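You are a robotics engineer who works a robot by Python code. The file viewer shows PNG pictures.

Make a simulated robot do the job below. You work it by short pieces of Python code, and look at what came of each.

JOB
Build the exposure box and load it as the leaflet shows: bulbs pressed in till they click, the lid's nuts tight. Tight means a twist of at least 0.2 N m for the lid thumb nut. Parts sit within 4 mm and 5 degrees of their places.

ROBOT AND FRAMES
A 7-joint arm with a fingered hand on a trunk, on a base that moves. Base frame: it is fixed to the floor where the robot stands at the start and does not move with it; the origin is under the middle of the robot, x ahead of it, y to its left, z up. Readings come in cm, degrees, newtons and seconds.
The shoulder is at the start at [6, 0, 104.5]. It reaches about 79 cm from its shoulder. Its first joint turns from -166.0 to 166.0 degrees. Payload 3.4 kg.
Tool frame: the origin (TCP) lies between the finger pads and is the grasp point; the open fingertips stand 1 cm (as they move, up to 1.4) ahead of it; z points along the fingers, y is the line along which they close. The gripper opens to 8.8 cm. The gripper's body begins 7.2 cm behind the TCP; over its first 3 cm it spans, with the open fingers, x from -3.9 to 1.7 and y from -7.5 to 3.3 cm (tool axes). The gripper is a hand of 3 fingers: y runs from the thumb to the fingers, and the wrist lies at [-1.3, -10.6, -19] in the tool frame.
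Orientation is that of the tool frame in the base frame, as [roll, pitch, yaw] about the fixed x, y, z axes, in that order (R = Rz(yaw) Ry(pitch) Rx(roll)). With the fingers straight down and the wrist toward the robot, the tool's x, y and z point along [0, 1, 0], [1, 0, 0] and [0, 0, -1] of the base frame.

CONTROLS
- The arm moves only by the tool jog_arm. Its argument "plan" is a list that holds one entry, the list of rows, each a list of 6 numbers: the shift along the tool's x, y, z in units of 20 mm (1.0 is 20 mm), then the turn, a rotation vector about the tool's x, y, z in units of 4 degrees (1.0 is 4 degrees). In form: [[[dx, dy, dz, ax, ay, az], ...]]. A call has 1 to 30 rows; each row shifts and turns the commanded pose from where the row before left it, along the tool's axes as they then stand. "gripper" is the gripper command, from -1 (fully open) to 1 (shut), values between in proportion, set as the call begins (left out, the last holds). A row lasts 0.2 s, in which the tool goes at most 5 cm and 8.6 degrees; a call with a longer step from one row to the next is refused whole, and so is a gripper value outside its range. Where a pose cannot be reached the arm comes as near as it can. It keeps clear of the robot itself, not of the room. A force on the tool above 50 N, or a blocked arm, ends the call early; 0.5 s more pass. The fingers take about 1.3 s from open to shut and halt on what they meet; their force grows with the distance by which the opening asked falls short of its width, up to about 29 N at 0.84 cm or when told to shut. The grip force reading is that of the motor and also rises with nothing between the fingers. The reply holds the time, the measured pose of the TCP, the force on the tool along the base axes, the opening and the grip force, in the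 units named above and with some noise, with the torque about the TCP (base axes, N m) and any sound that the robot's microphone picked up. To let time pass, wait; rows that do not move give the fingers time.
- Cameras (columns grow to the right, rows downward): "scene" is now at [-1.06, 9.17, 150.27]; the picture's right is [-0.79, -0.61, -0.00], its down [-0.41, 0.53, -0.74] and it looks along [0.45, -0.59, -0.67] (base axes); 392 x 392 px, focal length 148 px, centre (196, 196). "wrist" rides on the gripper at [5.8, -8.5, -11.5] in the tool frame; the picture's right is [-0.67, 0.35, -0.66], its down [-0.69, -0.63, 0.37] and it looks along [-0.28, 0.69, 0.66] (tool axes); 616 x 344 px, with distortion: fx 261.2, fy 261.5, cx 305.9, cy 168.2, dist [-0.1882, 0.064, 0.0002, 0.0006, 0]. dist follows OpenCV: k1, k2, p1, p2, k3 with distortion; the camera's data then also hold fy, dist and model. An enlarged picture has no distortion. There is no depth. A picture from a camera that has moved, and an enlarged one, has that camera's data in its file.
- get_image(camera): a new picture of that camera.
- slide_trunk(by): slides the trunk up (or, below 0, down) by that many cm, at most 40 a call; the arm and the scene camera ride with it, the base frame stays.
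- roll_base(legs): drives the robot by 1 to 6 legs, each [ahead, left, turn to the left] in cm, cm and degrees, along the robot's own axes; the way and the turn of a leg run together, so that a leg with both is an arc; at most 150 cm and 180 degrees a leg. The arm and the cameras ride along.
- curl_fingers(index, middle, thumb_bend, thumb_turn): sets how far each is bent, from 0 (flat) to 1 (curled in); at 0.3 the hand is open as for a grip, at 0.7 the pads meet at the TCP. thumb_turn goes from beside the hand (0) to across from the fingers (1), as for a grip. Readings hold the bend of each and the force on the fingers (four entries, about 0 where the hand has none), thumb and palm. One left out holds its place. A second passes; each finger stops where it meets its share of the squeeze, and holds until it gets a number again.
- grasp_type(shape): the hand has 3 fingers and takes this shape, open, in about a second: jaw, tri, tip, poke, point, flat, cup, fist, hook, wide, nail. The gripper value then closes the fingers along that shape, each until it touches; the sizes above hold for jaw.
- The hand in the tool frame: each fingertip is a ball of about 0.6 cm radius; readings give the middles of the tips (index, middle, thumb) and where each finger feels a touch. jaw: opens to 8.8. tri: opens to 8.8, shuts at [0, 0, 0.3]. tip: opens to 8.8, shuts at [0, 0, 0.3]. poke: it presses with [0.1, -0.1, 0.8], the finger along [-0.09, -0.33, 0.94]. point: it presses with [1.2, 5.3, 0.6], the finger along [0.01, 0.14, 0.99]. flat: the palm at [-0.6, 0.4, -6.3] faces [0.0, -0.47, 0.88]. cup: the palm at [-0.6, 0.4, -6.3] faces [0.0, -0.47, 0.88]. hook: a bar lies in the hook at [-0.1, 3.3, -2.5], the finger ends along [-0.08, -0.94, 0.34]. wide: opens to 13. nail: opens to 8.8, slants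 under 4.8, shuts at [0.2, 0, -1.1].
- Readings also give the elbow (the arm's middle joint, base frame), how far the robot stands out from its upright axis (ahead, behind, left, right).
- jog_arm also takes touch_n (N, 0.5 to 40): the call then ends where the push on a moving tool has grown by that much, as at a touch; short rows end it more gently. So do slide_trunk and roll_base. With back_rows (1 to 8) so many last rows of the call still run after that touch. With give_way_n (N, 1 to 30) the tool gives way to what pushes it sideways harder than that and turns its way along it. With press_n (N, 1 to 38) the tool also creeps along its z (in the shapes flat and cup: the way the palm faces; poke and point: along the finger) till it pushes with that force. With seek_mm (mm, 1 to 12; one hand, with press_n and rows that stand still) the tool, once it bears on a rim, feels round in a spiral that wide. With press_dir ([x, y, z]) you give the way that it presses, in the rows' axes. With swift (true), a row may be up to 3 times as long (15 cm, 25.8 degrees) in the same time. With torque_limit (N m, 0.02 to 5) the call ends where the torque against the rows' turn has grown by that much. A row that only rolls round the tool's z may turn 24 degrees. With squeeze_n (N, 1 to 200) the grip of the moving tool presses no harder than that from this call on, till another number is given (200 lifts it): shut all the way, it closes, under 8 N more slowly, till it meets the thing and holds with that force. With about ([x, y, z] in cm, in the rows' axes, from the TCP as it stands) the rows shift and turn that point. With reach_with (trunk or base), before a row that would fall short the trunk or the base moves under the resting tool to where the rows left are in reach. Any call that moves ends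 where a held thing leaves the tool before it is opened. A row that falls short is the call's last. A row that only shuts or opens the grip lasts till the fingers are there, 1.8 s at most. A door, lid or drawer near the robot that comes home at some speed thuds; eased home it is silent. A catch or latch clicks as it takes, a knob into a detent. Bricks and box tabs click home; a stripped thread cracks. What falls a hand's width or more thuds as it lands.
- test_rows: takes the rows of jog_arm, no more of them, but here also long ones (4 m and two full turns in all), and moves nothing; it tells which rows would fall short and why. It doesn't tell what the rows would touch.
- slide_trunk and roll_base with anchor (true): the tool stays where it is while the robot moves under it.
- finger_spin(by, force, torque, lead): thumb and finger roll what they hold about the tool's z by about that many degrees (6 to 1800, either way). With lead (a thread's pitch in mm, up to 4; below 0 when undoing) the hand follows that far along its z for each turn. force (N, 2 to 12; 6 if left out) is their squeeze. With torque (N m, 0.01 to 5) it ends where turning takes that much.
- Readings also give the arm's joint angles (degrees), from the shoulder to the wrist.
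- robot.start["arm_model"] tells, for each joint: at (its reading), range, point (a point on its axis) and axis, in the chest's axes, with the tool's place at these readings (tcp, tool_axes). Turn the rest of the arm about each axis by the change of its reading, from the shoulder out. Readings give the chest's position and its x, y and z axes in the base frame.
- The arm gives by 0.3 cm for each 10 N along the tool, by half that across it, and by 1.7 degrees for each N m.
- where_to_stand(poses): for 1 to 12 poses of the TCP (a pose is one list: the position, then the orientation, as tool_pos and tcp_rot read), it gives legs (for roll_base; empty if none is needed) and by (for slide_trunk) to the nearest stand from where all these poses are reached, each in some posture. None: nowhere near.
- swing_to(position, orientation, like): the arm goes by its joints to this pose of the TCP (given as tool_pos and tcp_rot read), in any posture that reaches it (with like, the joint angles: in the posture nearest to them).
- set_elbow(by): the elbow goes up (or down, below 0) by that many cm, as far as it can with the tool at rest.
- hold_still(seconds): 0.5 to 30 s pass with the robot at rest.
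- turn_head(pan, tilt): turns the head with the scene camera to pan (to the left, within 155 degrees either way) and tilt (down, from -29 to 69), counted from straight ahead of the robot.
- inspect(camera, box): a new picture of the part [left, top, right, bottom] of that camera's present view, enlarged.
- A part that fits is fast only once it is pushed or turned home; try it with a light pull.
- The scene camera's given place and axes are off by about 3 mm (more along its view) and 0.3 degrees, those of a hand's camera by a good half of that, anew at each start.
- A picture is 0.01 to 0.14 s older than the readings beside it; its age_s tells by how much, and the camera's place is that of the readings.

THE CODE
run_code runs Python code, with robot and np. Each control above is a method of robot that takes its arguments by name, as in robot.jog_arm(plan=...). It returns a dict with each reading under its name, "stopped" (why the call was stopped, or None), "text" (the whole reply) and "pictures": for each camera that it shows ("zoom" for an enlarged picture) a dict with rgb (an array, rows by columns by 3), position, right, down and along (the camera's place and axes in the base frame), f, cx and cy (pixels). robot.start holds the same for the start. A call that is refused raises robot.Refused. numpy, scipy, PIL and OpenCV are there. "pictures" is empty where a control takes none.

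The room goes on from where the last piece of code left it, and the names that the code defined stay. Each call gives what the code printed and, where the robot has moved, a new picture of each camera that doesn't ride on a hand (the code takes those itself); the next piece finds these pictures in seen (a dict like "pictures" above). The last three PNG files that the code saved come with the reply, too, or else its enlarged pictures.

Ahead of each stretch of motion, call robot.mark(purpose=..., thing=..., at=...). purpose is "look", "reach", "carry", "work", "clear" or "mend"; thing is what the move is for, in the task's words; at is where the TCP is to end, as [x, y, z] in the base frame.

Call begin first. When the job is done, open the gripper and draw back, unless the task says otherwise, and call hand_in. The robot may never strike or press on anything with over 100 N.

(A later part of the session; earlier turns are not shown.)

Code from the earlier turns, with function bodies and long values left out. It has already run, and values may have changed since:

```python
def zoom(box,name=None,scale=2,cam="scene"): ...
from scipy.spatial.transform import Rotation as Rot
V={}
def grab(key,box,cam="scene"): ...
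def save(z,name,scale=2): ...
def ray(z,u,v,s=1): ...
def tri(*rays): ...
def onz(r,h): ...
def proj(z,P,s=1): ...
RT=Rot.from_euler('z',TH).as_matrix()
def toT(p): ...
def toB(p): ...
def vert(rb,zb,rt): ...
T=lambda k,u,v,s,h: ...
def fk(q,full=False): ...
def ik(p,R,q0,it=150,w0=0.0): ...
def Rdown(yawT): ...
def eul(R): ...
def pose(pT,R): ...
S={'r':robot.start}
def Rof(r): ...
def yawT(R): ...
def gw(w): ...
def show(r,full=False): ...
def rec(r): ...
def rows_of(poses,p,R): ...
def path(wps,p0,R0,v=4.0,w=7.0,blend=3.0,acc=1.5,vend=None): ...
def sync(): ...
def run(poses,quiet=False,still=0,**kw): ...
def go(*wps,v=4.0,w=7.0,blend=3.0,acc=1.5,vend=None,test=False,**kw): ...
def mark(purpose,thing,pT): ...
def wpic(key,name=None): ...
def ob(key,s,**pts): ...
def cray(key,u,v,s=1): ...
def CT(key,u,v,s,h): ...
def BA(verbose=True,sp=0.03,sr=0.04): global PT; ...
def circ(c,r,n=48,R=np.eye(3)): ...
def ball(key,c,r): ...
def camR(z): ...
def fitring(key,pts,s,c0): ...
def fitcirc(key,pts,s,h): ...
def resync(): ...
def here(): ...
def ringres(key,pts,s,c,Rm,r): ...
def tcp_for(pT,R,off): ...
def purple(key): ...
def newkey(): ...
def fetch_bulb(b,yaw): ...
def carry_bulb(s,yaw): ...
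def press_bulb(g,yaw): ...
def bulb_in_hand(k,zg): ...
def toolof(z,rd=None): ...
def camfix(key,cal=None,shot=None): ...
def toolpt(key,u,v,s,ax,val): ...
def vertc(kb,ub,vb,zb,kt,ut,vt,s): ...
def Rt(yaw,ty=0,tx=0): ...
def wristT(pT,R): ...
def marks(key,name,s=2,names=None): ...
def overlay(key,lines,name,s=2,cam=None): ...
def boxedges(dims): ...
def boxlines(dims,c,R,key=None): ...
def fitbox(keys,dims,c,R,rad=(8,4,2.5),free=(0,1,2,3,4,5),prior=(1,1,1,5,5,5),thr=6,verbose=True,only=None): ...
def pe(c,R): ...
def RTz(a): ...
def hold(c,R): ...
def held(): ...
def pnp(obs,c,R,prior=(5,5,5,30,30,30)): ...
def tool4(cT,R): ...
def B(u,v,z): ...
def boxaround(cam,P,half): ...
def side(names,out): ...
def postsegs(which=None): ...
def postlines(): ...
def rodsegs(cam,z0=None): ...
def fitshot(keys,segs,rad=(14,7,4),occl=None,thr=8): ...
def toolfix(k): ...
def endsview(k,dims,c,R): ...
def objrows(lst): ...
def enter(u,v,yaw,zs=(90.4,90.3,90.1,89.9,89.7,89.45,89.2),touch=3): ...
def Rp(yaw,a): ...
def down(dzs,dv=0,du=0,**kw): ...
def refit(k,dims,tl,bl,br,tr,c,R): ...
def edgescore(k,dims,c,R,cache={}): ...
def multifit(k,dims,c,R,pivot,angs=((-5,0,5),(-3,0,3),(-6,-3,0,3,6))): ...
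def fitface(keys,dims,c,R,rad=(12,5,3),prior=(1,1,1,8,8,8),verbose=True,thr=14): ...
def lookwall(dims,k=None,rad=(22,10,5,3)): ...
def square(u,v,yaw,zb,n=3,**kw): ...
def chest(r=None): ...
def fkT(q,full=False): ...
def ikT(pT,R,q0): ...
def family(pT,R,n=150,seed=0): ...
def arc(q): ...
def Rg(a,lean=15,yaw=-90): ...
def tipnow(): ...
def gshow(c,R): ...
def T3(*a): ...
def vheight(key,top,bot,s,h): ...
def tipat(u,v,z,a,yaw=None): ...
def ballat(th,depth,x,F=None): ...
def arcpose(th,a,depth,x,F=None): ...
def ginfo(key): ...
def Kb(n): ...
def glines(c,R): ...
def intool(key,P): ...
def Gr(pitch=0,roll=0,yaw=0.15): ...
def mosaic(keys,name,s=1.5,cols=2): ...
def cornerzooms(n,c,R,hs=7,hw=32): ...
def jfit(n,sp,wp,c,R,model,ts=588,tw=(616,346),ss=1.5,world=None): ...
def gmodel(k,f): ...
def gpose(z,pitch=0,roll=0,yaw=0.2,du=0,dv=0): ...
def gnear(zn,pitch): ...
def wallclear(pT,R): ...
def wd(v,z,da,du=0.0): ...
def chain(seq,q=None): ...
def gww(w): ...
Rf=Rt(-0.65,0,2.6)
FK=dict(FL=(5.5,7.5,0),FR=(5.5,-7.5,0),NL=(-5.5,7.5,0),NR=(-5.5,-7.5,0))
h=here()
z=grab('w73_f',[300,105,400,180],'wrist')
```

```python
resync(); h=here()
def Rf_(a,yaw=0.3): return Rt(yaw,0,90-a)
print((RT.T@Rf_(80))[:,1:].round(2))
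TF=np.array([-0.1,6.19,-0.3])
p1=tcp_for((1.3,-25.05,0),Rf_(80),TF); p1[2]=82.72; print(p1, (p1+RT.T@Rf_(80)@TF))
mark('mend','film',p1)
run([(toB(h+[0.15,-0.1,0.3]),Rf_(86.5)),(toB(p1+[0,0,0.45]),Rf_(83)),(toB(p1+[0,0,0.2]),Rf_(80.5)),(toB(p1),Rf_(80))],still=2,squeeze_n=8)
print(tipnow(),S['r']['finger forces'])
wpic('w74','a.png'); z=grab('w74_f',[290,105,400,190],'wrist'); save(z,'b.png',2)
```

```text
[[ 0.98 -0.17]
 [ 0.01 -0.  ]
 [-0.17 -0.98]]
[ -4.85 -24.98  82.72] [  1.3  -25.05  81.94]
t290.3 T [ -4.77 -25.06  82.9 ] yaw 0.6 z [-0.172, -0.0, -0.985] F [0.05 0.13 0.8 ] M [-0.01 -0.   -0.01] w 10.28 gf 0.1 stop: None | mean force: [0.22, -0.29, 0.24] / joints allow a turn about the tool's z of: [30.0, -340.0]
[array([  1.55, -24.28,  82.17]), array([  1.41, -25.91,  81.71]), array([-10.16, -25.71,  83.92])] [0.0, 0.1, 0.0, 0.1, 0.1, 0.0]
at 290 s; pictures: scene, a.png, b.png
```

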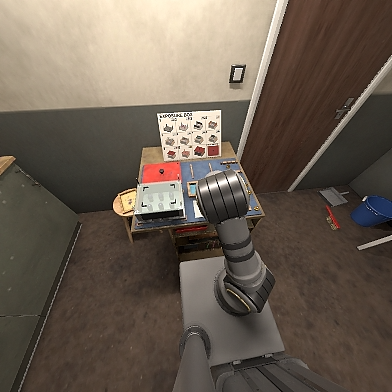

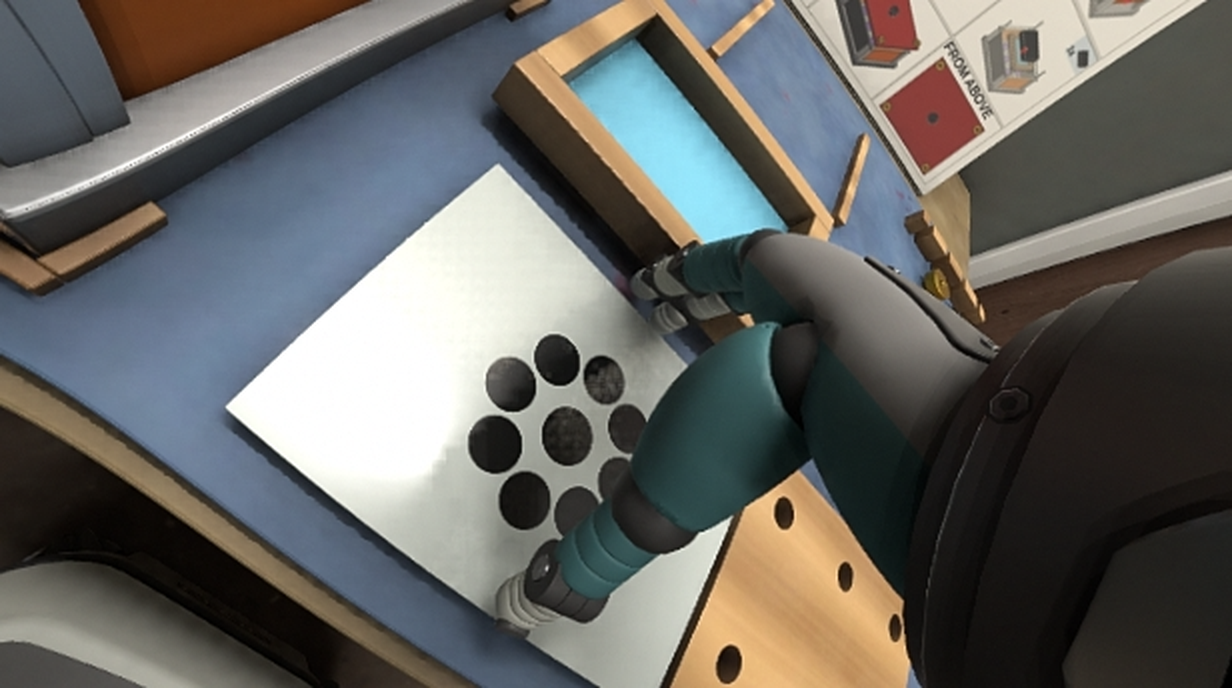

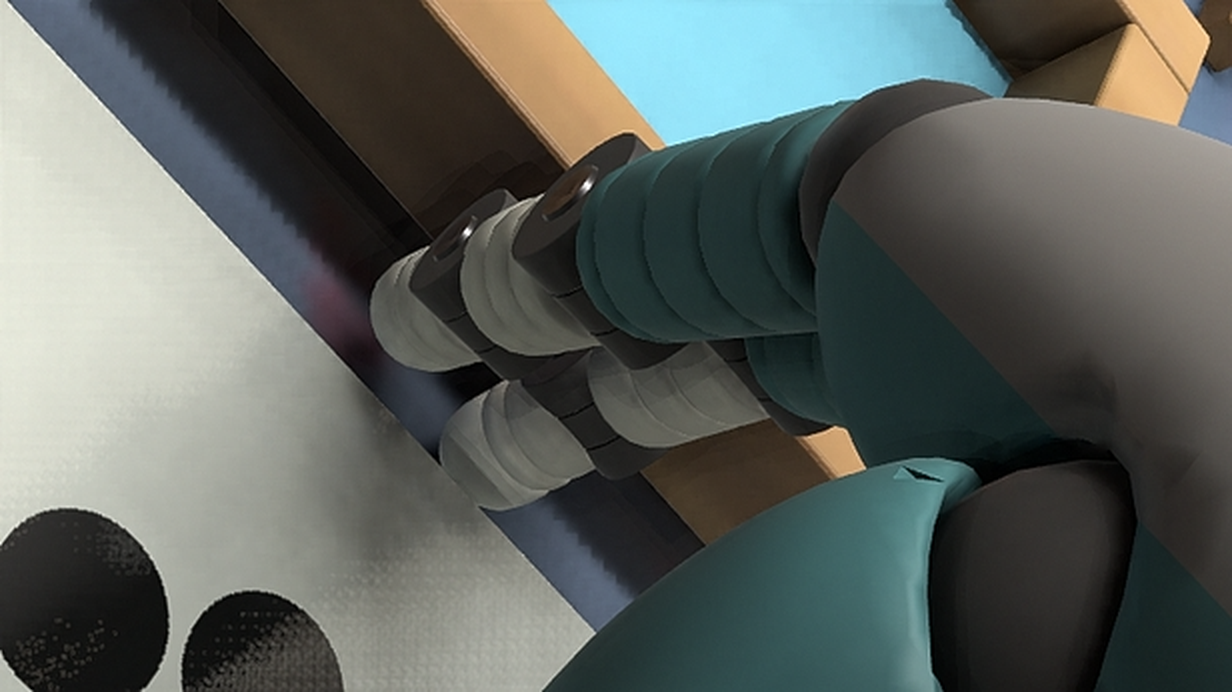

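```python
a,b=CT('w74',499,164,2,81.84),CT('w74',227,407,2,81.84); print(a,b,np.linalg.norm(a-b),CT('w74',567,436,2,81.84), S['r']['fingertips'])
down([0.15],quiet=True)
mark('work','film',here())
rec(robot.curl_fingers(index=0.62,middle=0.62)); show(S['r'],True); print(tipnow())
wpic('w75','a.png'); z=grab('w75_f',[220,120,400,260],'wrist'); save(z,'b.png',2)
```

```text
[  0.35 -17.66  81.84] [-10.58 -17.7   81.84] 10.926722971832692 [ -5.12 -25.1   81.84] [[0.71, 6.36, -0.37], [-0.92, 6.29, 0.11], [-0.59, -5.49, -0.08]]
time: 292.7
tool_pos: [41.92, -27.86, 82.7]
tcp_rot: [-170.2, -0.1, 66.2]
contact_force: [1.7, -0.1, 2.6]
mean force: [0.86, -0.46, 1.75]
ft_torque: [-0.07, -0.13, 0.02]
grip_width: 8.06
gripper_force: 1.6
shape: fingers
bend: [0.39, 0.23, 0.22, 1.0]
finger forces: [0.0, 1.9, 0.0, 0.1, 0.0, 0.1]
fingertips: [[0.72, 4.16, 0.28], [-0.97, 5.96, 0.09], [-0.59, -5.49, -0.08]]
touch: [-, [-0.84, 6.37, 0.63], -]
joint angles: [-39.5, 26.8, -40.9, 126.8, -104.8, -15.2, 114.8]
elbow: [19.43, -12.24, 126.58]
trunk travel left (down, up): [-51.9, 7.1]
robot x, y, heading: [-0.0, -11.45, -24.2]
stands out: [52.4, 27.0, 27.8, 28.1]
chest position: [-0.11, -11.27, 104.39]
chest axes: [[0.913, -0.4079, 0.0003], [0.4079, 0.913, -0.0007], [0.0, 0.0007, 1.0]]
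head pan, tilt: [-8.0, 52.0]
[array([ -0.86, -24.2 ,  81.72]), array([  0.96, -25.87,  81.6 ]), array([-10.29, -25.61,  83.71])]
at 293 s; pictures: scene, a.png, b.png
```

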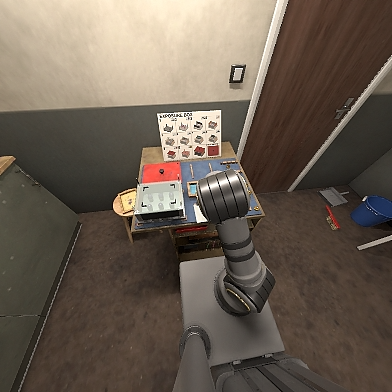

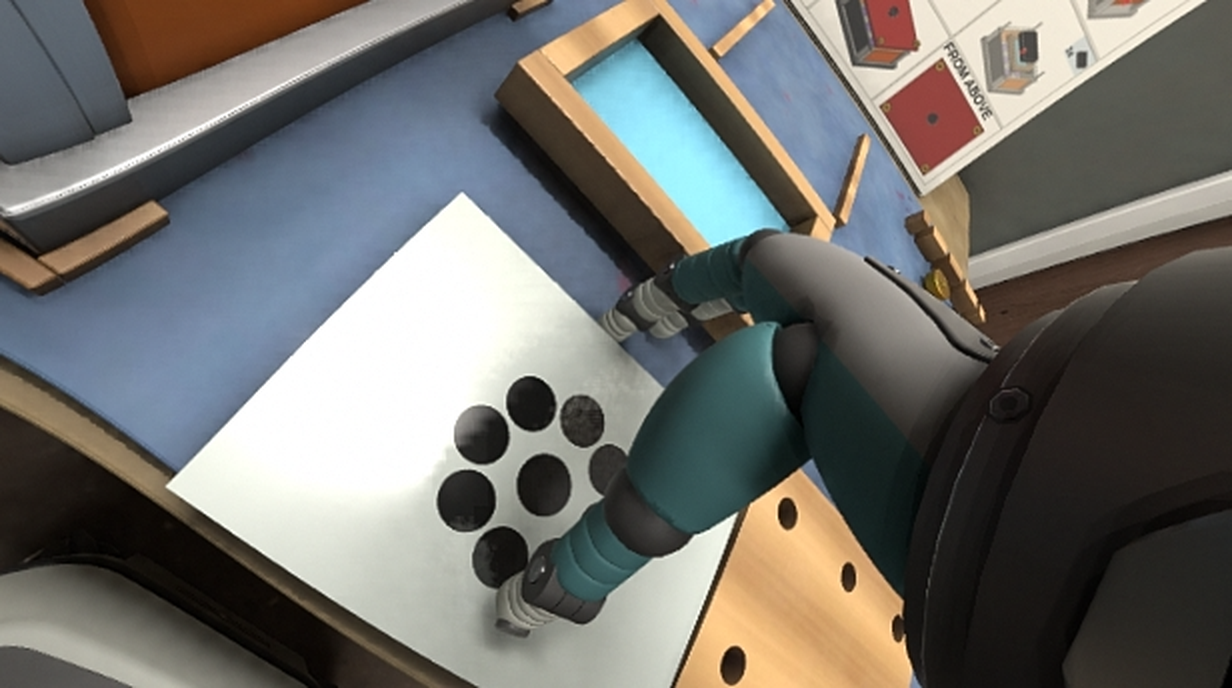

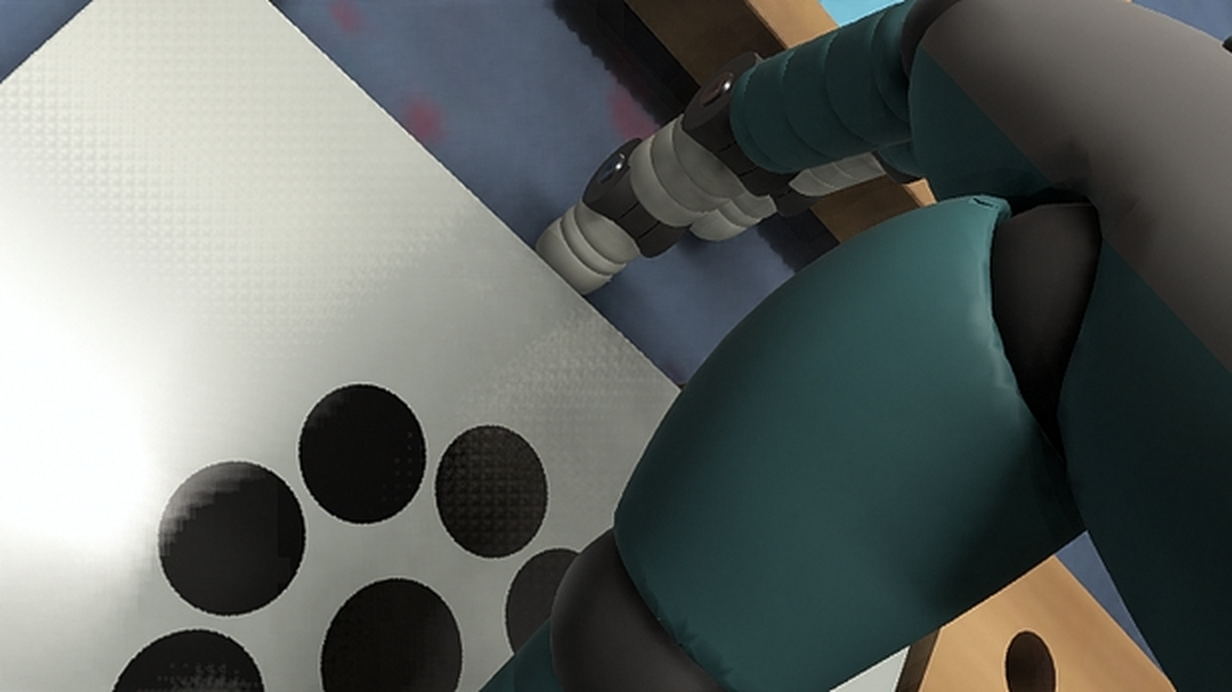

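```python
fC=toB((-7,-25.1,81.84)); fR=RTz(0)
def petals(lst,key,s):
    return [(key,u,v,s,(PR*np.cos(np.radians(a)),PR*np.sin(np.radians(a)),0)) for a,u,v in lst]
print([ (CT('w74',u,v,2,81.84)-CT('w74',567,436,2,81.84)).round(2) for u,v in ((557,359),(510,383),(495,443),(524,500),(604,380))])
PR=2.3
c,R=pnp([('w75',462,192,2,FK['FL']),('w75',166,487,2,FK['NL']),('w75',544,484,2,(0,0,0))],fC,fR,prior=(3,3,.3,1,5,10))
def fshow(c,R): print('c',toT(c).round(2),'yaw,pitch,roll',Rot.from_matrix(RT.T@R).as_euler('ZXY',degrees=True).round(1),{k:toT(c+R@np.array(v)).round(2).tolist() for k,v in FK.items()})
fshow(c,R)
print([CT('w75',u,v,2,81.84).round(2) for u,v in ((462,192),(166,487),(544,484),(664,386))])
print(toolpt('w75_f',578,252,2,0,0.72))
```

```text
[array([1.71, 1.72, 0.  ]), array([0.  , 2.44, 0.  ]), array([-1.68,  1.71,  0.  ]), array([-2.4 ,  0.02,  0.  ]), array([ 2.4, -0. ,  0. ])]
pnp res 0.14
c [ -6.89 -25.27  81.74] yaw,pitch,roll [ 2.3 -0.  -0.2] {'FL': [-1.7, -17.55, 81.76], 'FR': [-1.09, -32.54, 81.76], 'NL': [-12.69, -18.0, 81.72], 'NR': [-12.08, -32.99, 81.72]}
[array([ -1.76, -17.57,  81.84]), array([-12.68, -18.01,  81.84]), array([ -6.93, -25.22,  81.84]), array([ -1.3 , -27.07,  81.84])]
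[0.72 3.04 0.25]
at 293 s; pictures: none, as the robot has not moved
```

```python
wpic('w76','a.png'); z=grab('w76_f',[280,130,360,190],'wrist'); save(z,'b.png',2)
print([CT('w76',u,v,2,81.84).round(2) for u,v in ((462,192),(166,487),(544,484),(664,386))])
```

```text
[array([ -1.76, -17.57,  81.84]), array([-12.69, -18.02,  81.84]), array([ -6.93, -25.22,  81.84]), array([ -1.3 , -27.07,  81.84])]
at 294 s; pictures: a.png, b.png
```

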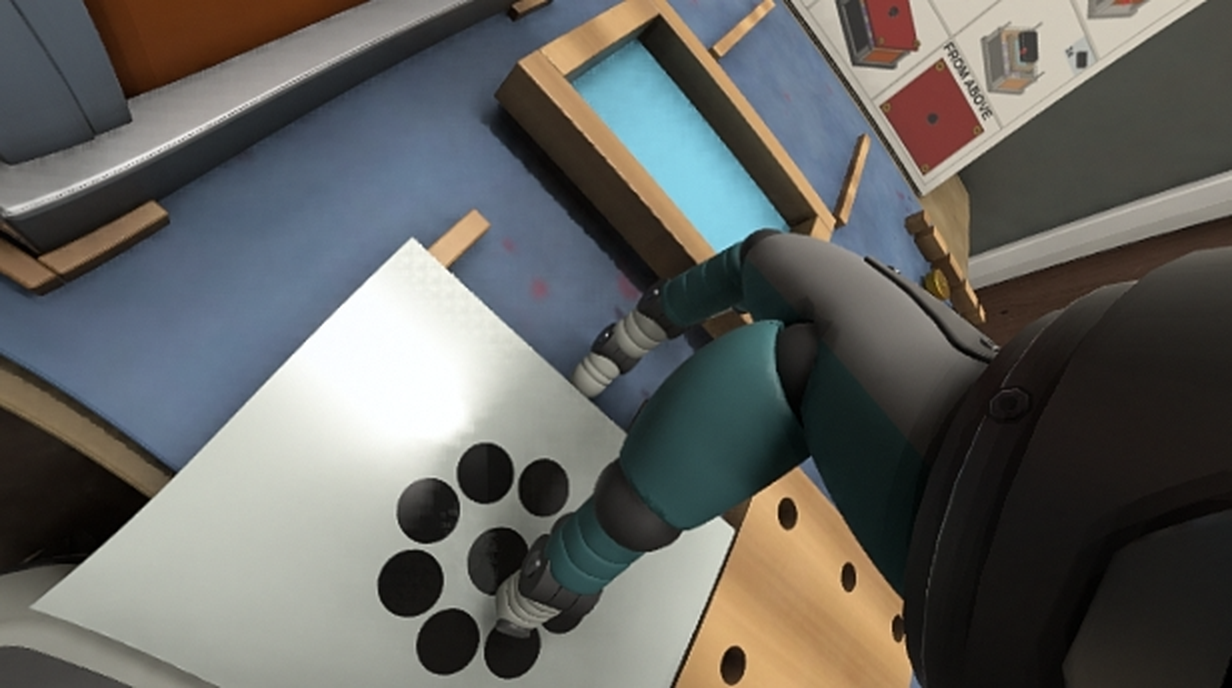

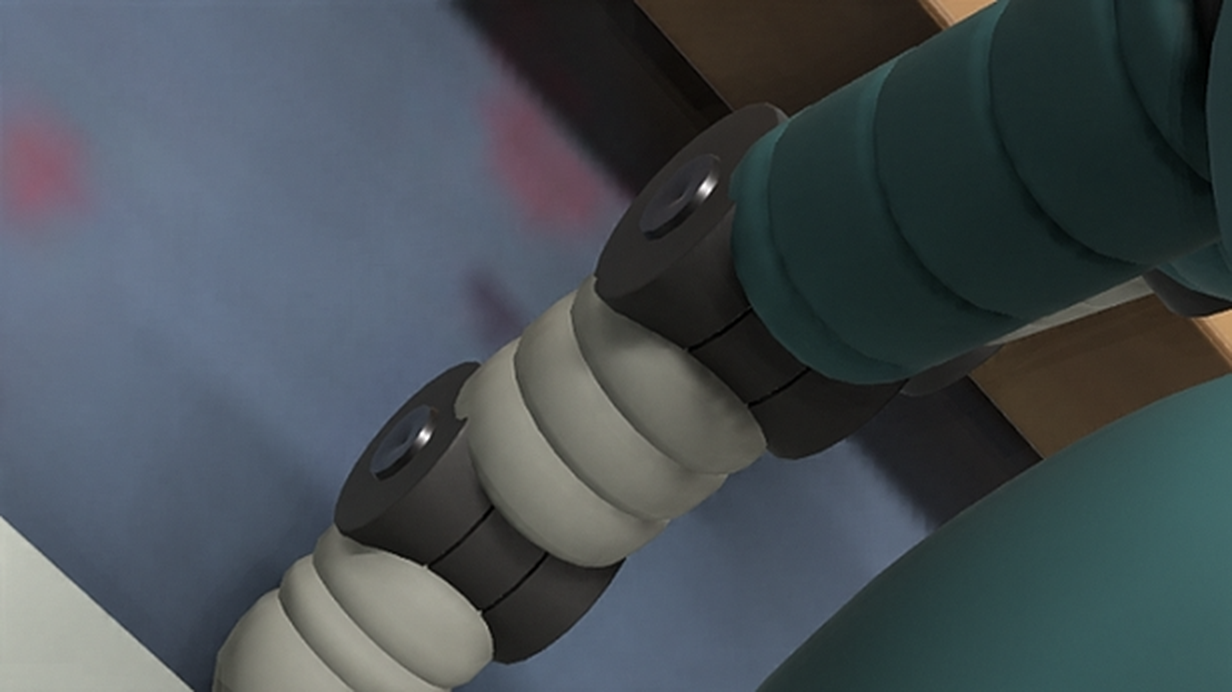

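```python
c,R=pnp([('w76',413,237,2,FK['FL']),('w76',31,607,2,FK['NL']),('w76',736,532,2,FK['FR']),('w76',428,510,2,(0,2.42,0)),('w76',485,472,2,(1.71,1.71,0)),('w76',410,582,2,(-1.71,1.71,0)),('w76',543,487,2,(2.42,0,0))],c,R,prior=(5,3,1,5,15,10))
fshow(c,R); fC,fR=c,R
print('spacer',[CT('w76',u,v,2,81.62).round(2) for u,v in ((472,209),(491,225),(429,248),(446,266))])
print('mat edge',[CT('w76',u,v,2,80.75).round(2) for u,v in ((20,368),(170,472))],'table edge',[CT('w76',u,v,2,80.45).round(2) for u,v in ((5,385),(152,492))])
print('board',[CT('w76',u,v,2,82.0).round(2) for u,v in ((745,515),(690,660))])
z=grab('w76_g',[190,90,350,230],'wrist'); save(z,'b.png',2)
z=grab('s76_f',[176,196,236,256]); save(z,'c.png',3)
```

```text
pnp res 0.68
c [ -9.43 -25.36  81.74] yaw,pitch,roll [ 2.  -0.1 -2.7] {'FL': [-4.21, -17.67, 81.99], 'FR': [-3.68, -32.66, 82.01], 'NL': [-15.19, -18.06, 81.48], 'NR': [-14.66, -33.05, 81.5]}
spacer [array([ -1.78, -18.15,  81.62]), array([ -1.68, -18.93,  81.62]), array([ -3.87, -18.18,  81.62]), array([ -3.89, -18.9 ,  81.62])]
mat edge [array([-12.47, -14.2 ,  80.75]), array([-12.48, -17.72,  80.75])] table edge [array([-12.84, -14.24,  80.45]), array([-13.03, -17.74,  80.45])]
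board [array([ -2.88, -32.83,  82.  ]), array([ -8.51, -33.02,  82.  ])]
at 294 s; pictures: b.png, c.png
```

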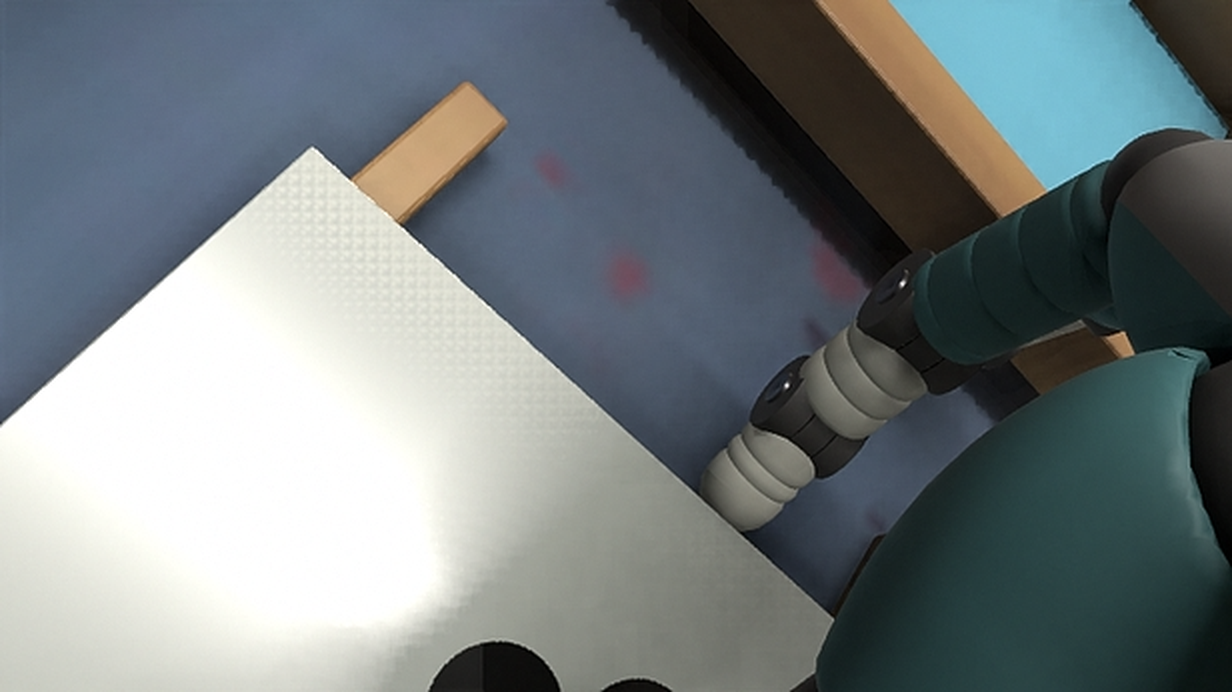

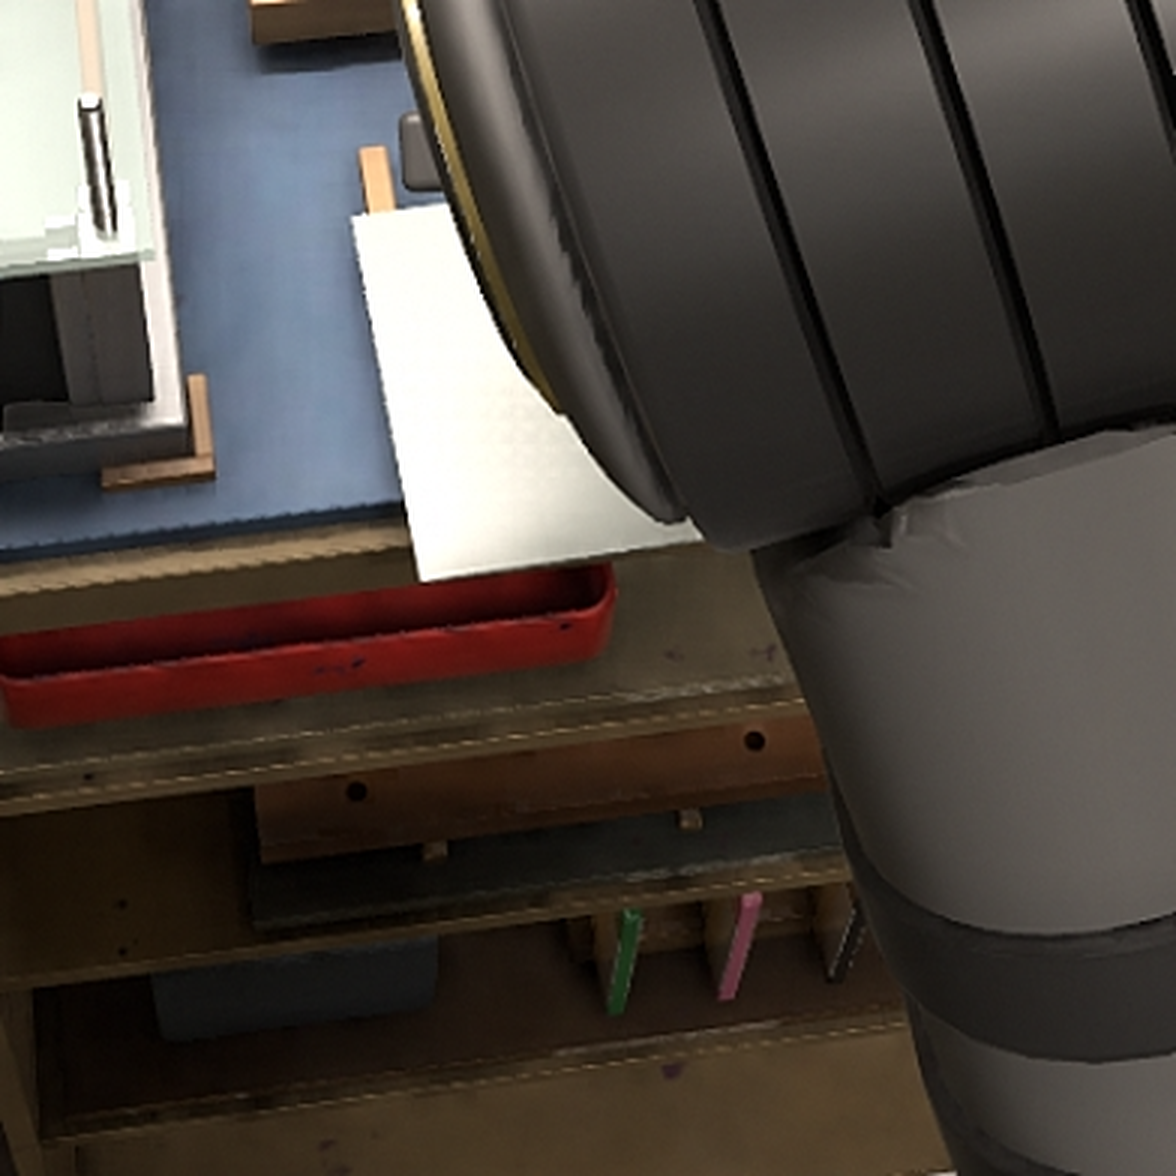

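```python
z=grab('w76_n',[0,250,110,344],'wrist'); save(z,'a.png',2)
z=grab('w76_p',[180,210,300,344],'wrist'); save(z,'b.png',2)
z=grab('w76_r',[310,230,420,344],'wrist'); save(z,'c.png',2)
```

```text
at 294 s; pictures: a.png, b.png, c.png
```

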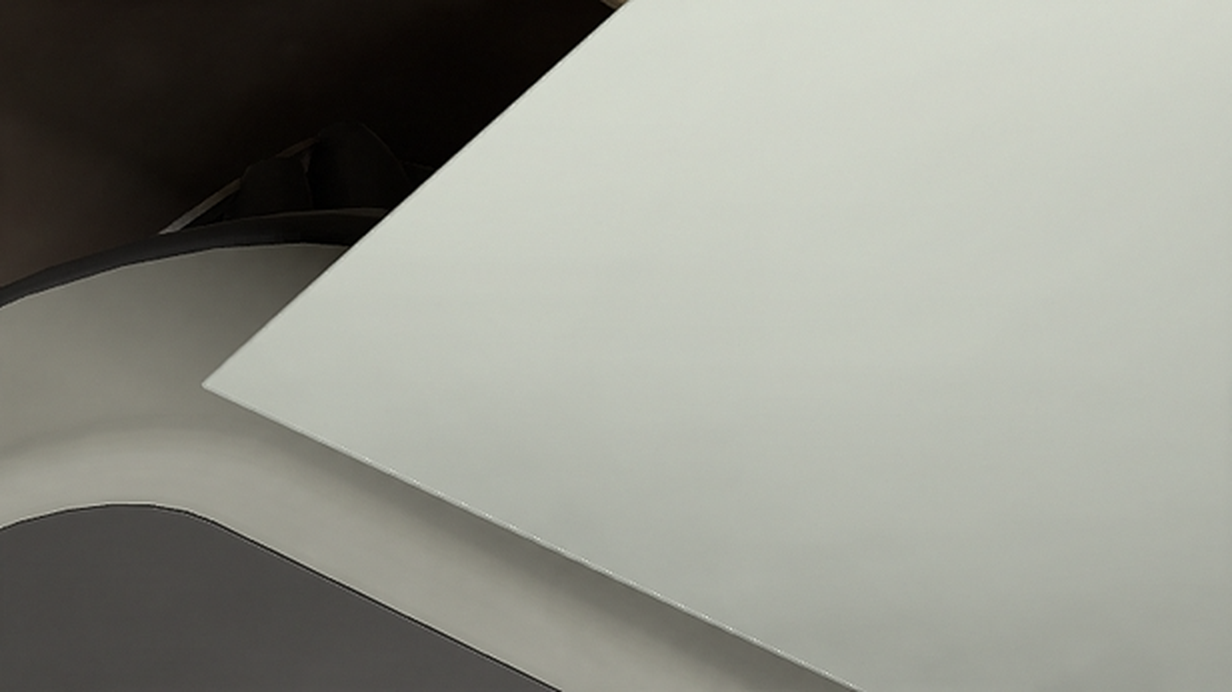

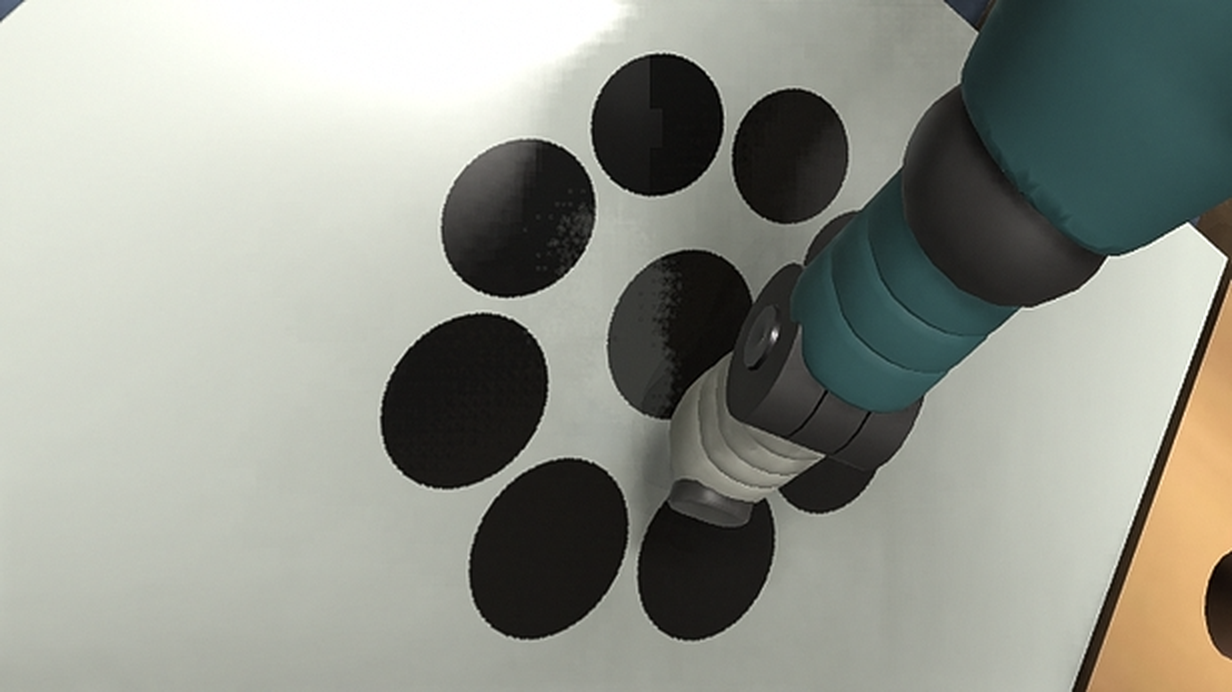

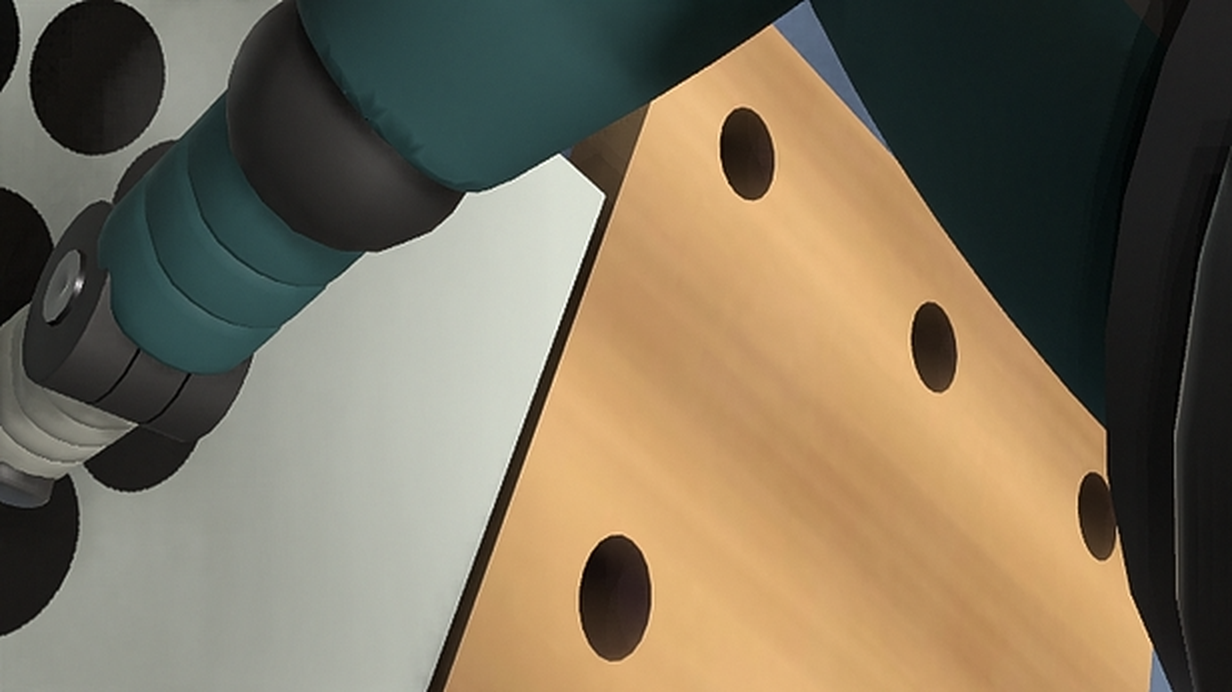

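```python
PR=2.42
O=[('w76_g',312,146,2,FK['FL']),('w76_n',201,385,2,FK['NL']),('w76_r',606,195,2,FK['FR'])]+petals([(45,657,124),(90,518,218),(135,464,400),(180,548,548),(0,790,156)],'w76_p',2)
c,R=pnp(O,fC,fR,prior=(5,3,1,5,15,10)); fshow(c,R)
c2,R2=pnp(O+[('s76_f',352,215,3,FK['FL']),('s76_f',421,581,3,FK['NL'])],fC,fR,prior=(5,3,1,5,15,10)); fshow(c2,R2)
print(T3(('w76_n',201,385,2),('s76_f',421,581,3)),T3(('w76_g',312,146,2),('s76_f',352,215,3)))
print('spacer end',T3(('w76_g',468,81,2),('s76_f',360,147,3)),T3(('w76_g',509,123,2),('s76_f',386,146,3)))
# the same fit on the flat film of w74
c3,R3=pnp([('w74',499,164,2,FK['FL']),('w74',227,407,2,FK['NL']),('w74',567,436,2,(0,0,0))]+petals([(45,557,359),(90,510,383),(135,495,443),(180,524,500),(0,604,380)],'w74',2),toB((-5.1,-25.1,81.8)),RTz(0),prior=(5,3,1,5,15,10)); fshow(c3,R3)
print(toT(toolof(V['w76'])[0]),toT(toolof(V['w75'])[0]),V['w76']['position'],V['w75']['position'])
```

```text
pnp res 0.64
c [ -9.44 -25.36  81.75] yaw,pitch,roll [ 2.1  0.  -2.6] {'FL': [-4.22, -17.66, 82.0], 'FR': [-3.68, -32.65, 82.0], 'NL': [-15.2, -18.06, 81.5], 'NR': [-14.66, -33.05, 81.5]}
pnp res 1.61
c [ -9.44 -25.36  81.76] yaw,pitch,roll [ 2.1  0.1 -2.6] {'FL': [-4.22, -17.66, 82.01], 'FR': [-3.68, -32.65, 82.0], 'NL': [-15.2, -18.06, 81.51], 'NR': [-14.66, -33.05, 81.5]}
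(array([-15.15, -18.04,  81.68]), np.float64(0.04)) (array([ -4.14, -17.64,  82.  ]), np.float64(0.06))
spacer end (array([ -1.36, -18.17,  81.23]), np.float64(0.05)) (array([ -1.29, -18.93,  81.09]), np.float64(0.02))
pnp res 0.35
c [ -5.04 -25.15  81.68] yaw,pitch,roll [ 0.1 -0.2 -0.8] {'FL': [0.44, -17.64, 81.73], 'FR': [0.48, -32.64, 81.77], 'NL': [-10.56, -17.66, 81.58], 'NR': [-10.52, -32.66, 81.63]}
[ -4.88 -25.01  82.7 ] [ -4.88 -25.01  82.7 ] [ 38.37 -20.14  95.48] [ 38.38 -20.14  95.48]
at 294 s; pictures: none, as the robot has not moved
```

```python
print('other spacer',CT('w76_g',877,536,2,81.62))
resync(); IB=np.array([0.7,1.5,0.55]); b0=toT(S['p']+S['R']@IB); print(b0)
ps=[]
for a,dz,du in ((82,-.05,0),(84,-.13,0),(86,-.22,0),(87.5,-.28,0.03),(88.6,-.32,0.1),(89.4,-.34,0.15)):
    R_=Rf_(a,0.6); ps.append((toB(tcp_for(b0+[du,0,dz],R_,IB)),R_))
print(toT(ps[-1][0]))
mark('mend','film',toT(ps[-1][0]))
run(ps,touch_n=6,still=3,squeeze_n=8); show(S['r'],True); print(tipnow())
wpic('w77','a.png'); z=grab('w77_g',[190,90,380,240],'wrist'); save(z,'b.png',2)
z=grab('s77_f',[176,196,236,256]); save(z,'c.png',3)
```

```text
other spacer [ -2.13 -26.8   81.62]
[ -3.5  -24.29  81.9 ]
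[ -4.84 -25.01  82.13]
t296.4 T [ -4.82 -25.05  82.15] yaw 0.4 z [-0.014, -0.004, -1.0] F [-1.06 -0.81  1.4 ] M [-0.01  0.07  0.02] w 5.57 gf 0.4 stop: None | mean force: [-0.75, 0.14, 1.28] / touch: [-, -, [-0.57, -5.27, 0.45]] / joints allow a turn about the tool's z of: [200.0, -340.0]
time: 296.4
tool_pos: [41.96, -27.97, 82.15]
tcp_rot: [-179.2, 0.2, 66.0]
contact_force: [-1.3, -0.3, 1.4]
mean force: [-0.75, 0.14, 1.28]
ft_torque: [0.02, 0.07, 0.02]
grip_width: 5.57
gripper_force: 0.4
shape: fingers
bend: [0.62, 0.3, 0.21, 1.0]
finger forces: [0.0, 0.1, 0.0, 0.1, 1.3, 0.0]
fingertips: [[0.46, 1.49, 0.3], [-0.94, 4.92, 0.3], [-0.66, -5.47, -0.2]]
touch: [-, -, [-0.57, -5.27, 0.45]]
joint angles: [-43.7, 27.7, -43.6, 133.6, -48.9, -17.3, 61.5]
elbow: [19.85, -11.2, 126.45]
joints allow a turn about the tool's z of: [200.0, -340.0]
trunk travel left (down, up): [-51.9, 7.1]
robot x, y, heading: [-0.01, -11.45, -24.2]
stands out: [51.7, 27.0, 27.8, 28.1]
chest position: [-0.13, -11.26, 104.4]
chest axes: [[0.913, -0.4079, 0.0004], [0.4079, 0.913, -0.0007], [-0.0001, 0.0008, 1.0]]
head pan, tilt: [-8.0, 52.0]
[array([ -3.34, -24.58,  81.83]), array([  0.1 , -25.96,  81.78]), array([-10.28, -25.75,  82.43])]
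at 296 s; pictures: scene, a.png, b.png, c.png
```

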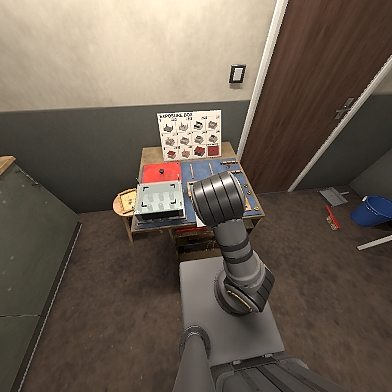

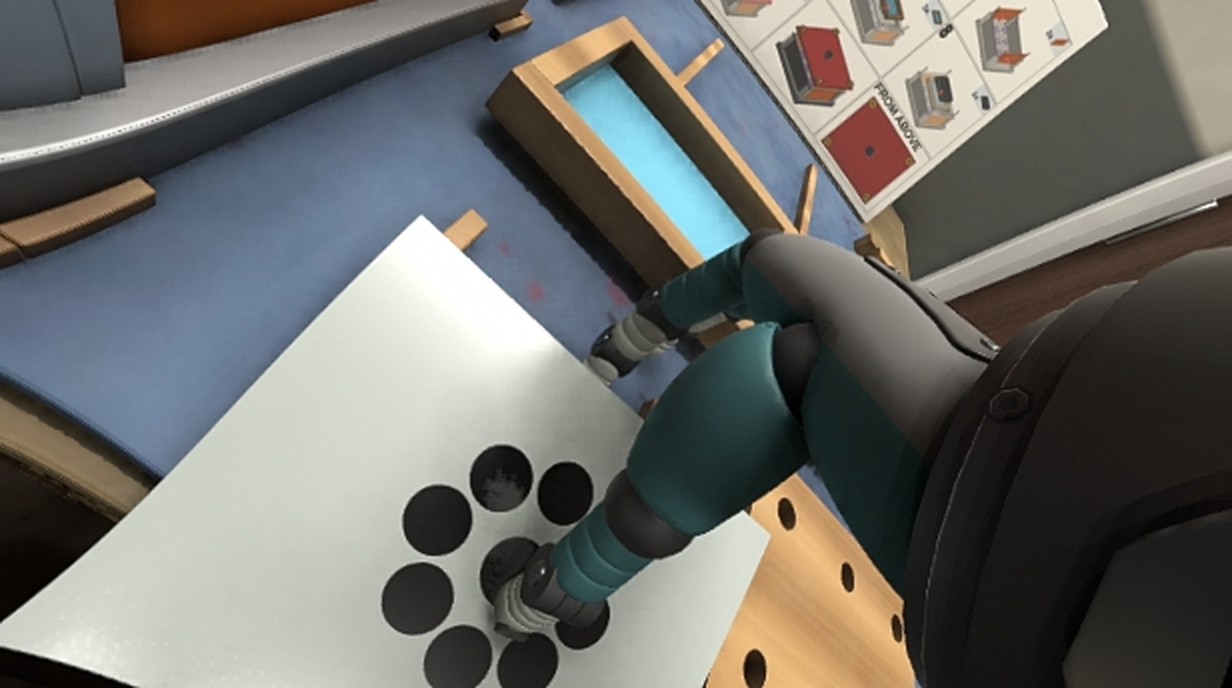

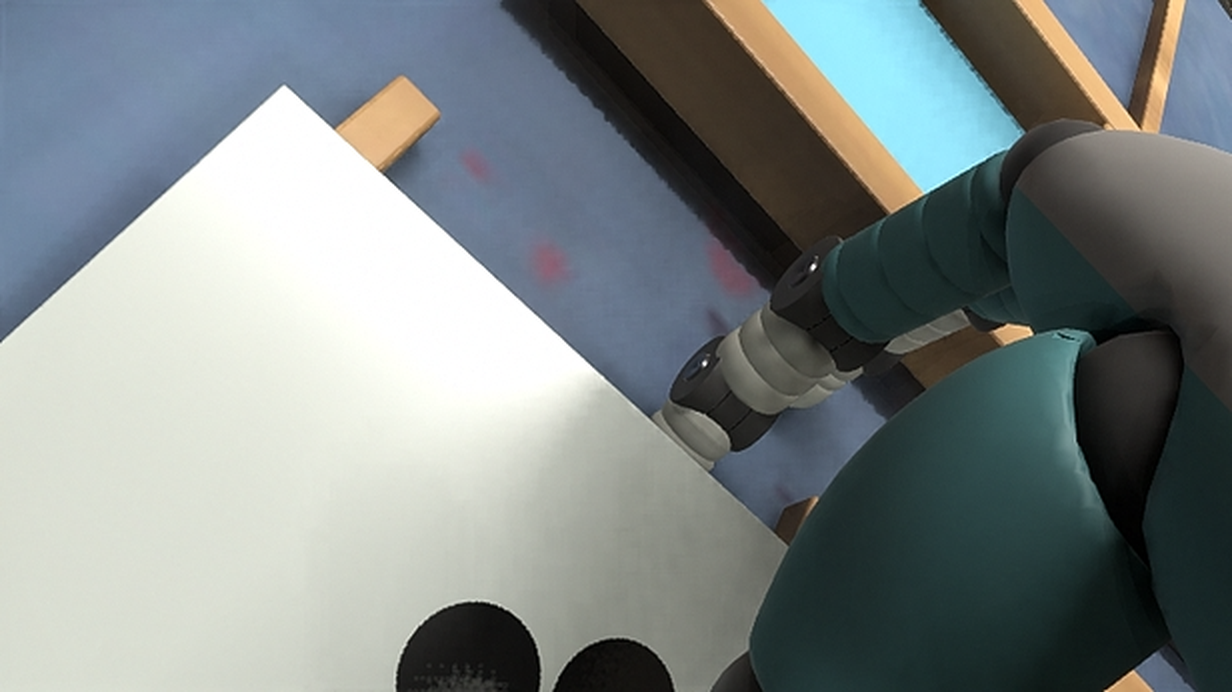

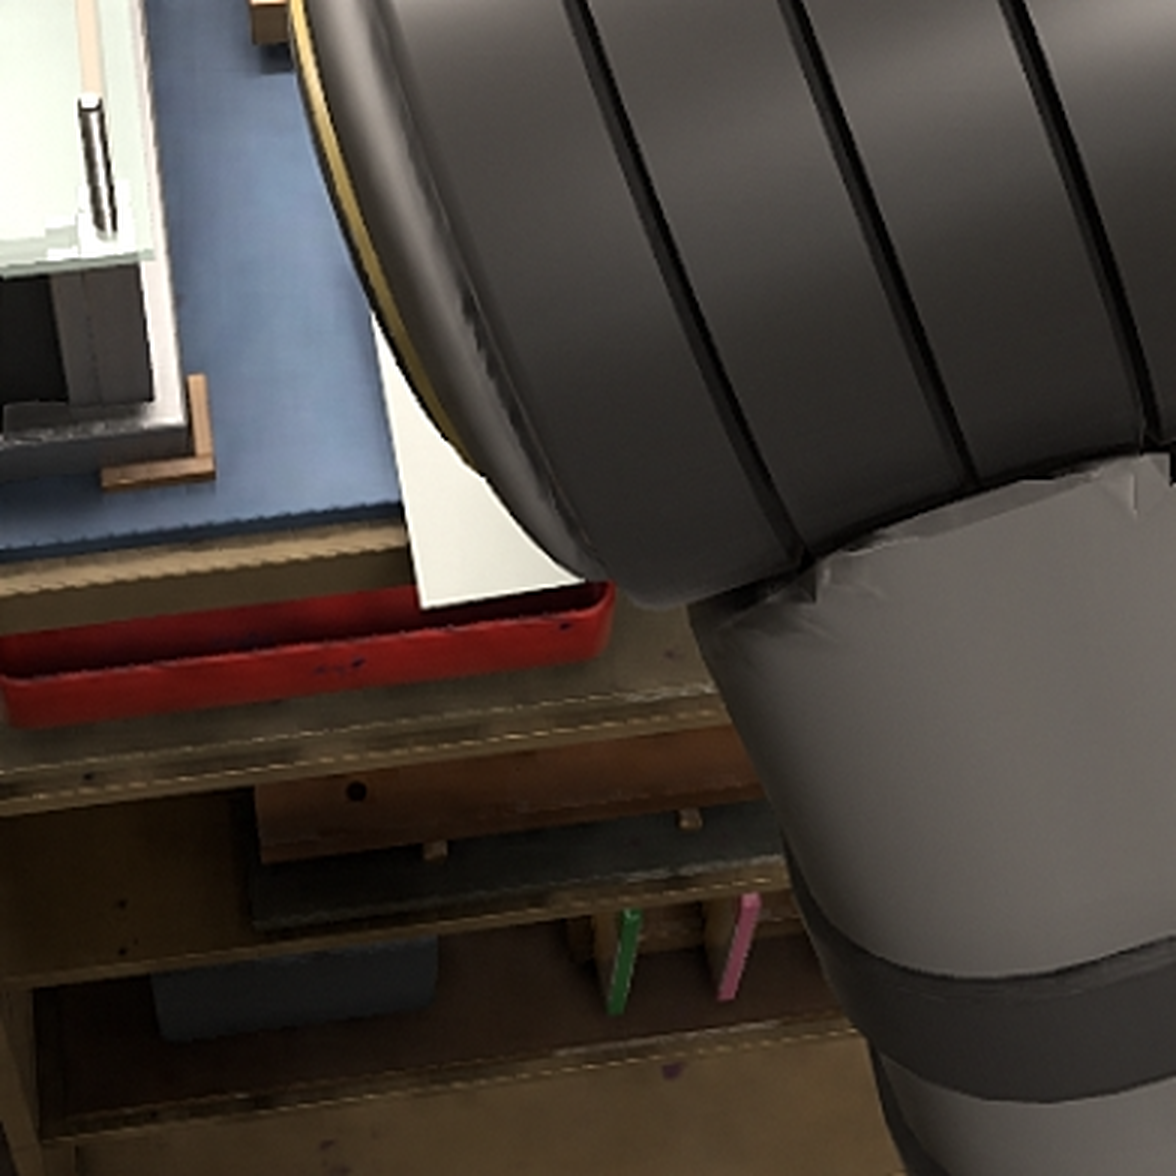

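```python
O=[('w77_g',284,85,2,FK['FL']),('w77',771,534,2,FK['FR']),('s77_f',421,608,3,FK['NL'])]+petals([(45,501,478),(90,437,520),(135,417,598),(180,457,662),(0,565,492)],'w77',2)
c,R=pnp(O,c,R,prior=(5,3,1,5,25,10)); fshow(c,R); fC,fR=c,R
print('spacer',CT('w77_g',816,497,2,81.62),CT('w77_g',782,508,2,81.62))
wpic('w78','a.png'); z=grab('w78_g',[270,130,370,230],'wrist'); save(z,'b.png',2)
```

```text
pnp res 0.91
c [ -9.62 -25.35  81.82] yaw,pitch,roll [  2.   -0.8 -15.4] {'FL': [-4.58, -17.65, 83.17], 'FR': [-4.06, -32.64, 83.39], 'NL': [-15.18, -18.06, 80.26], 'NR': [-14.66, -33.05, 80.47]}
spacer [ -1.6  -27.22  81.62] [ -2.3  -26.72  81.62]
at 296 s; pictures: a.png, b.png
```

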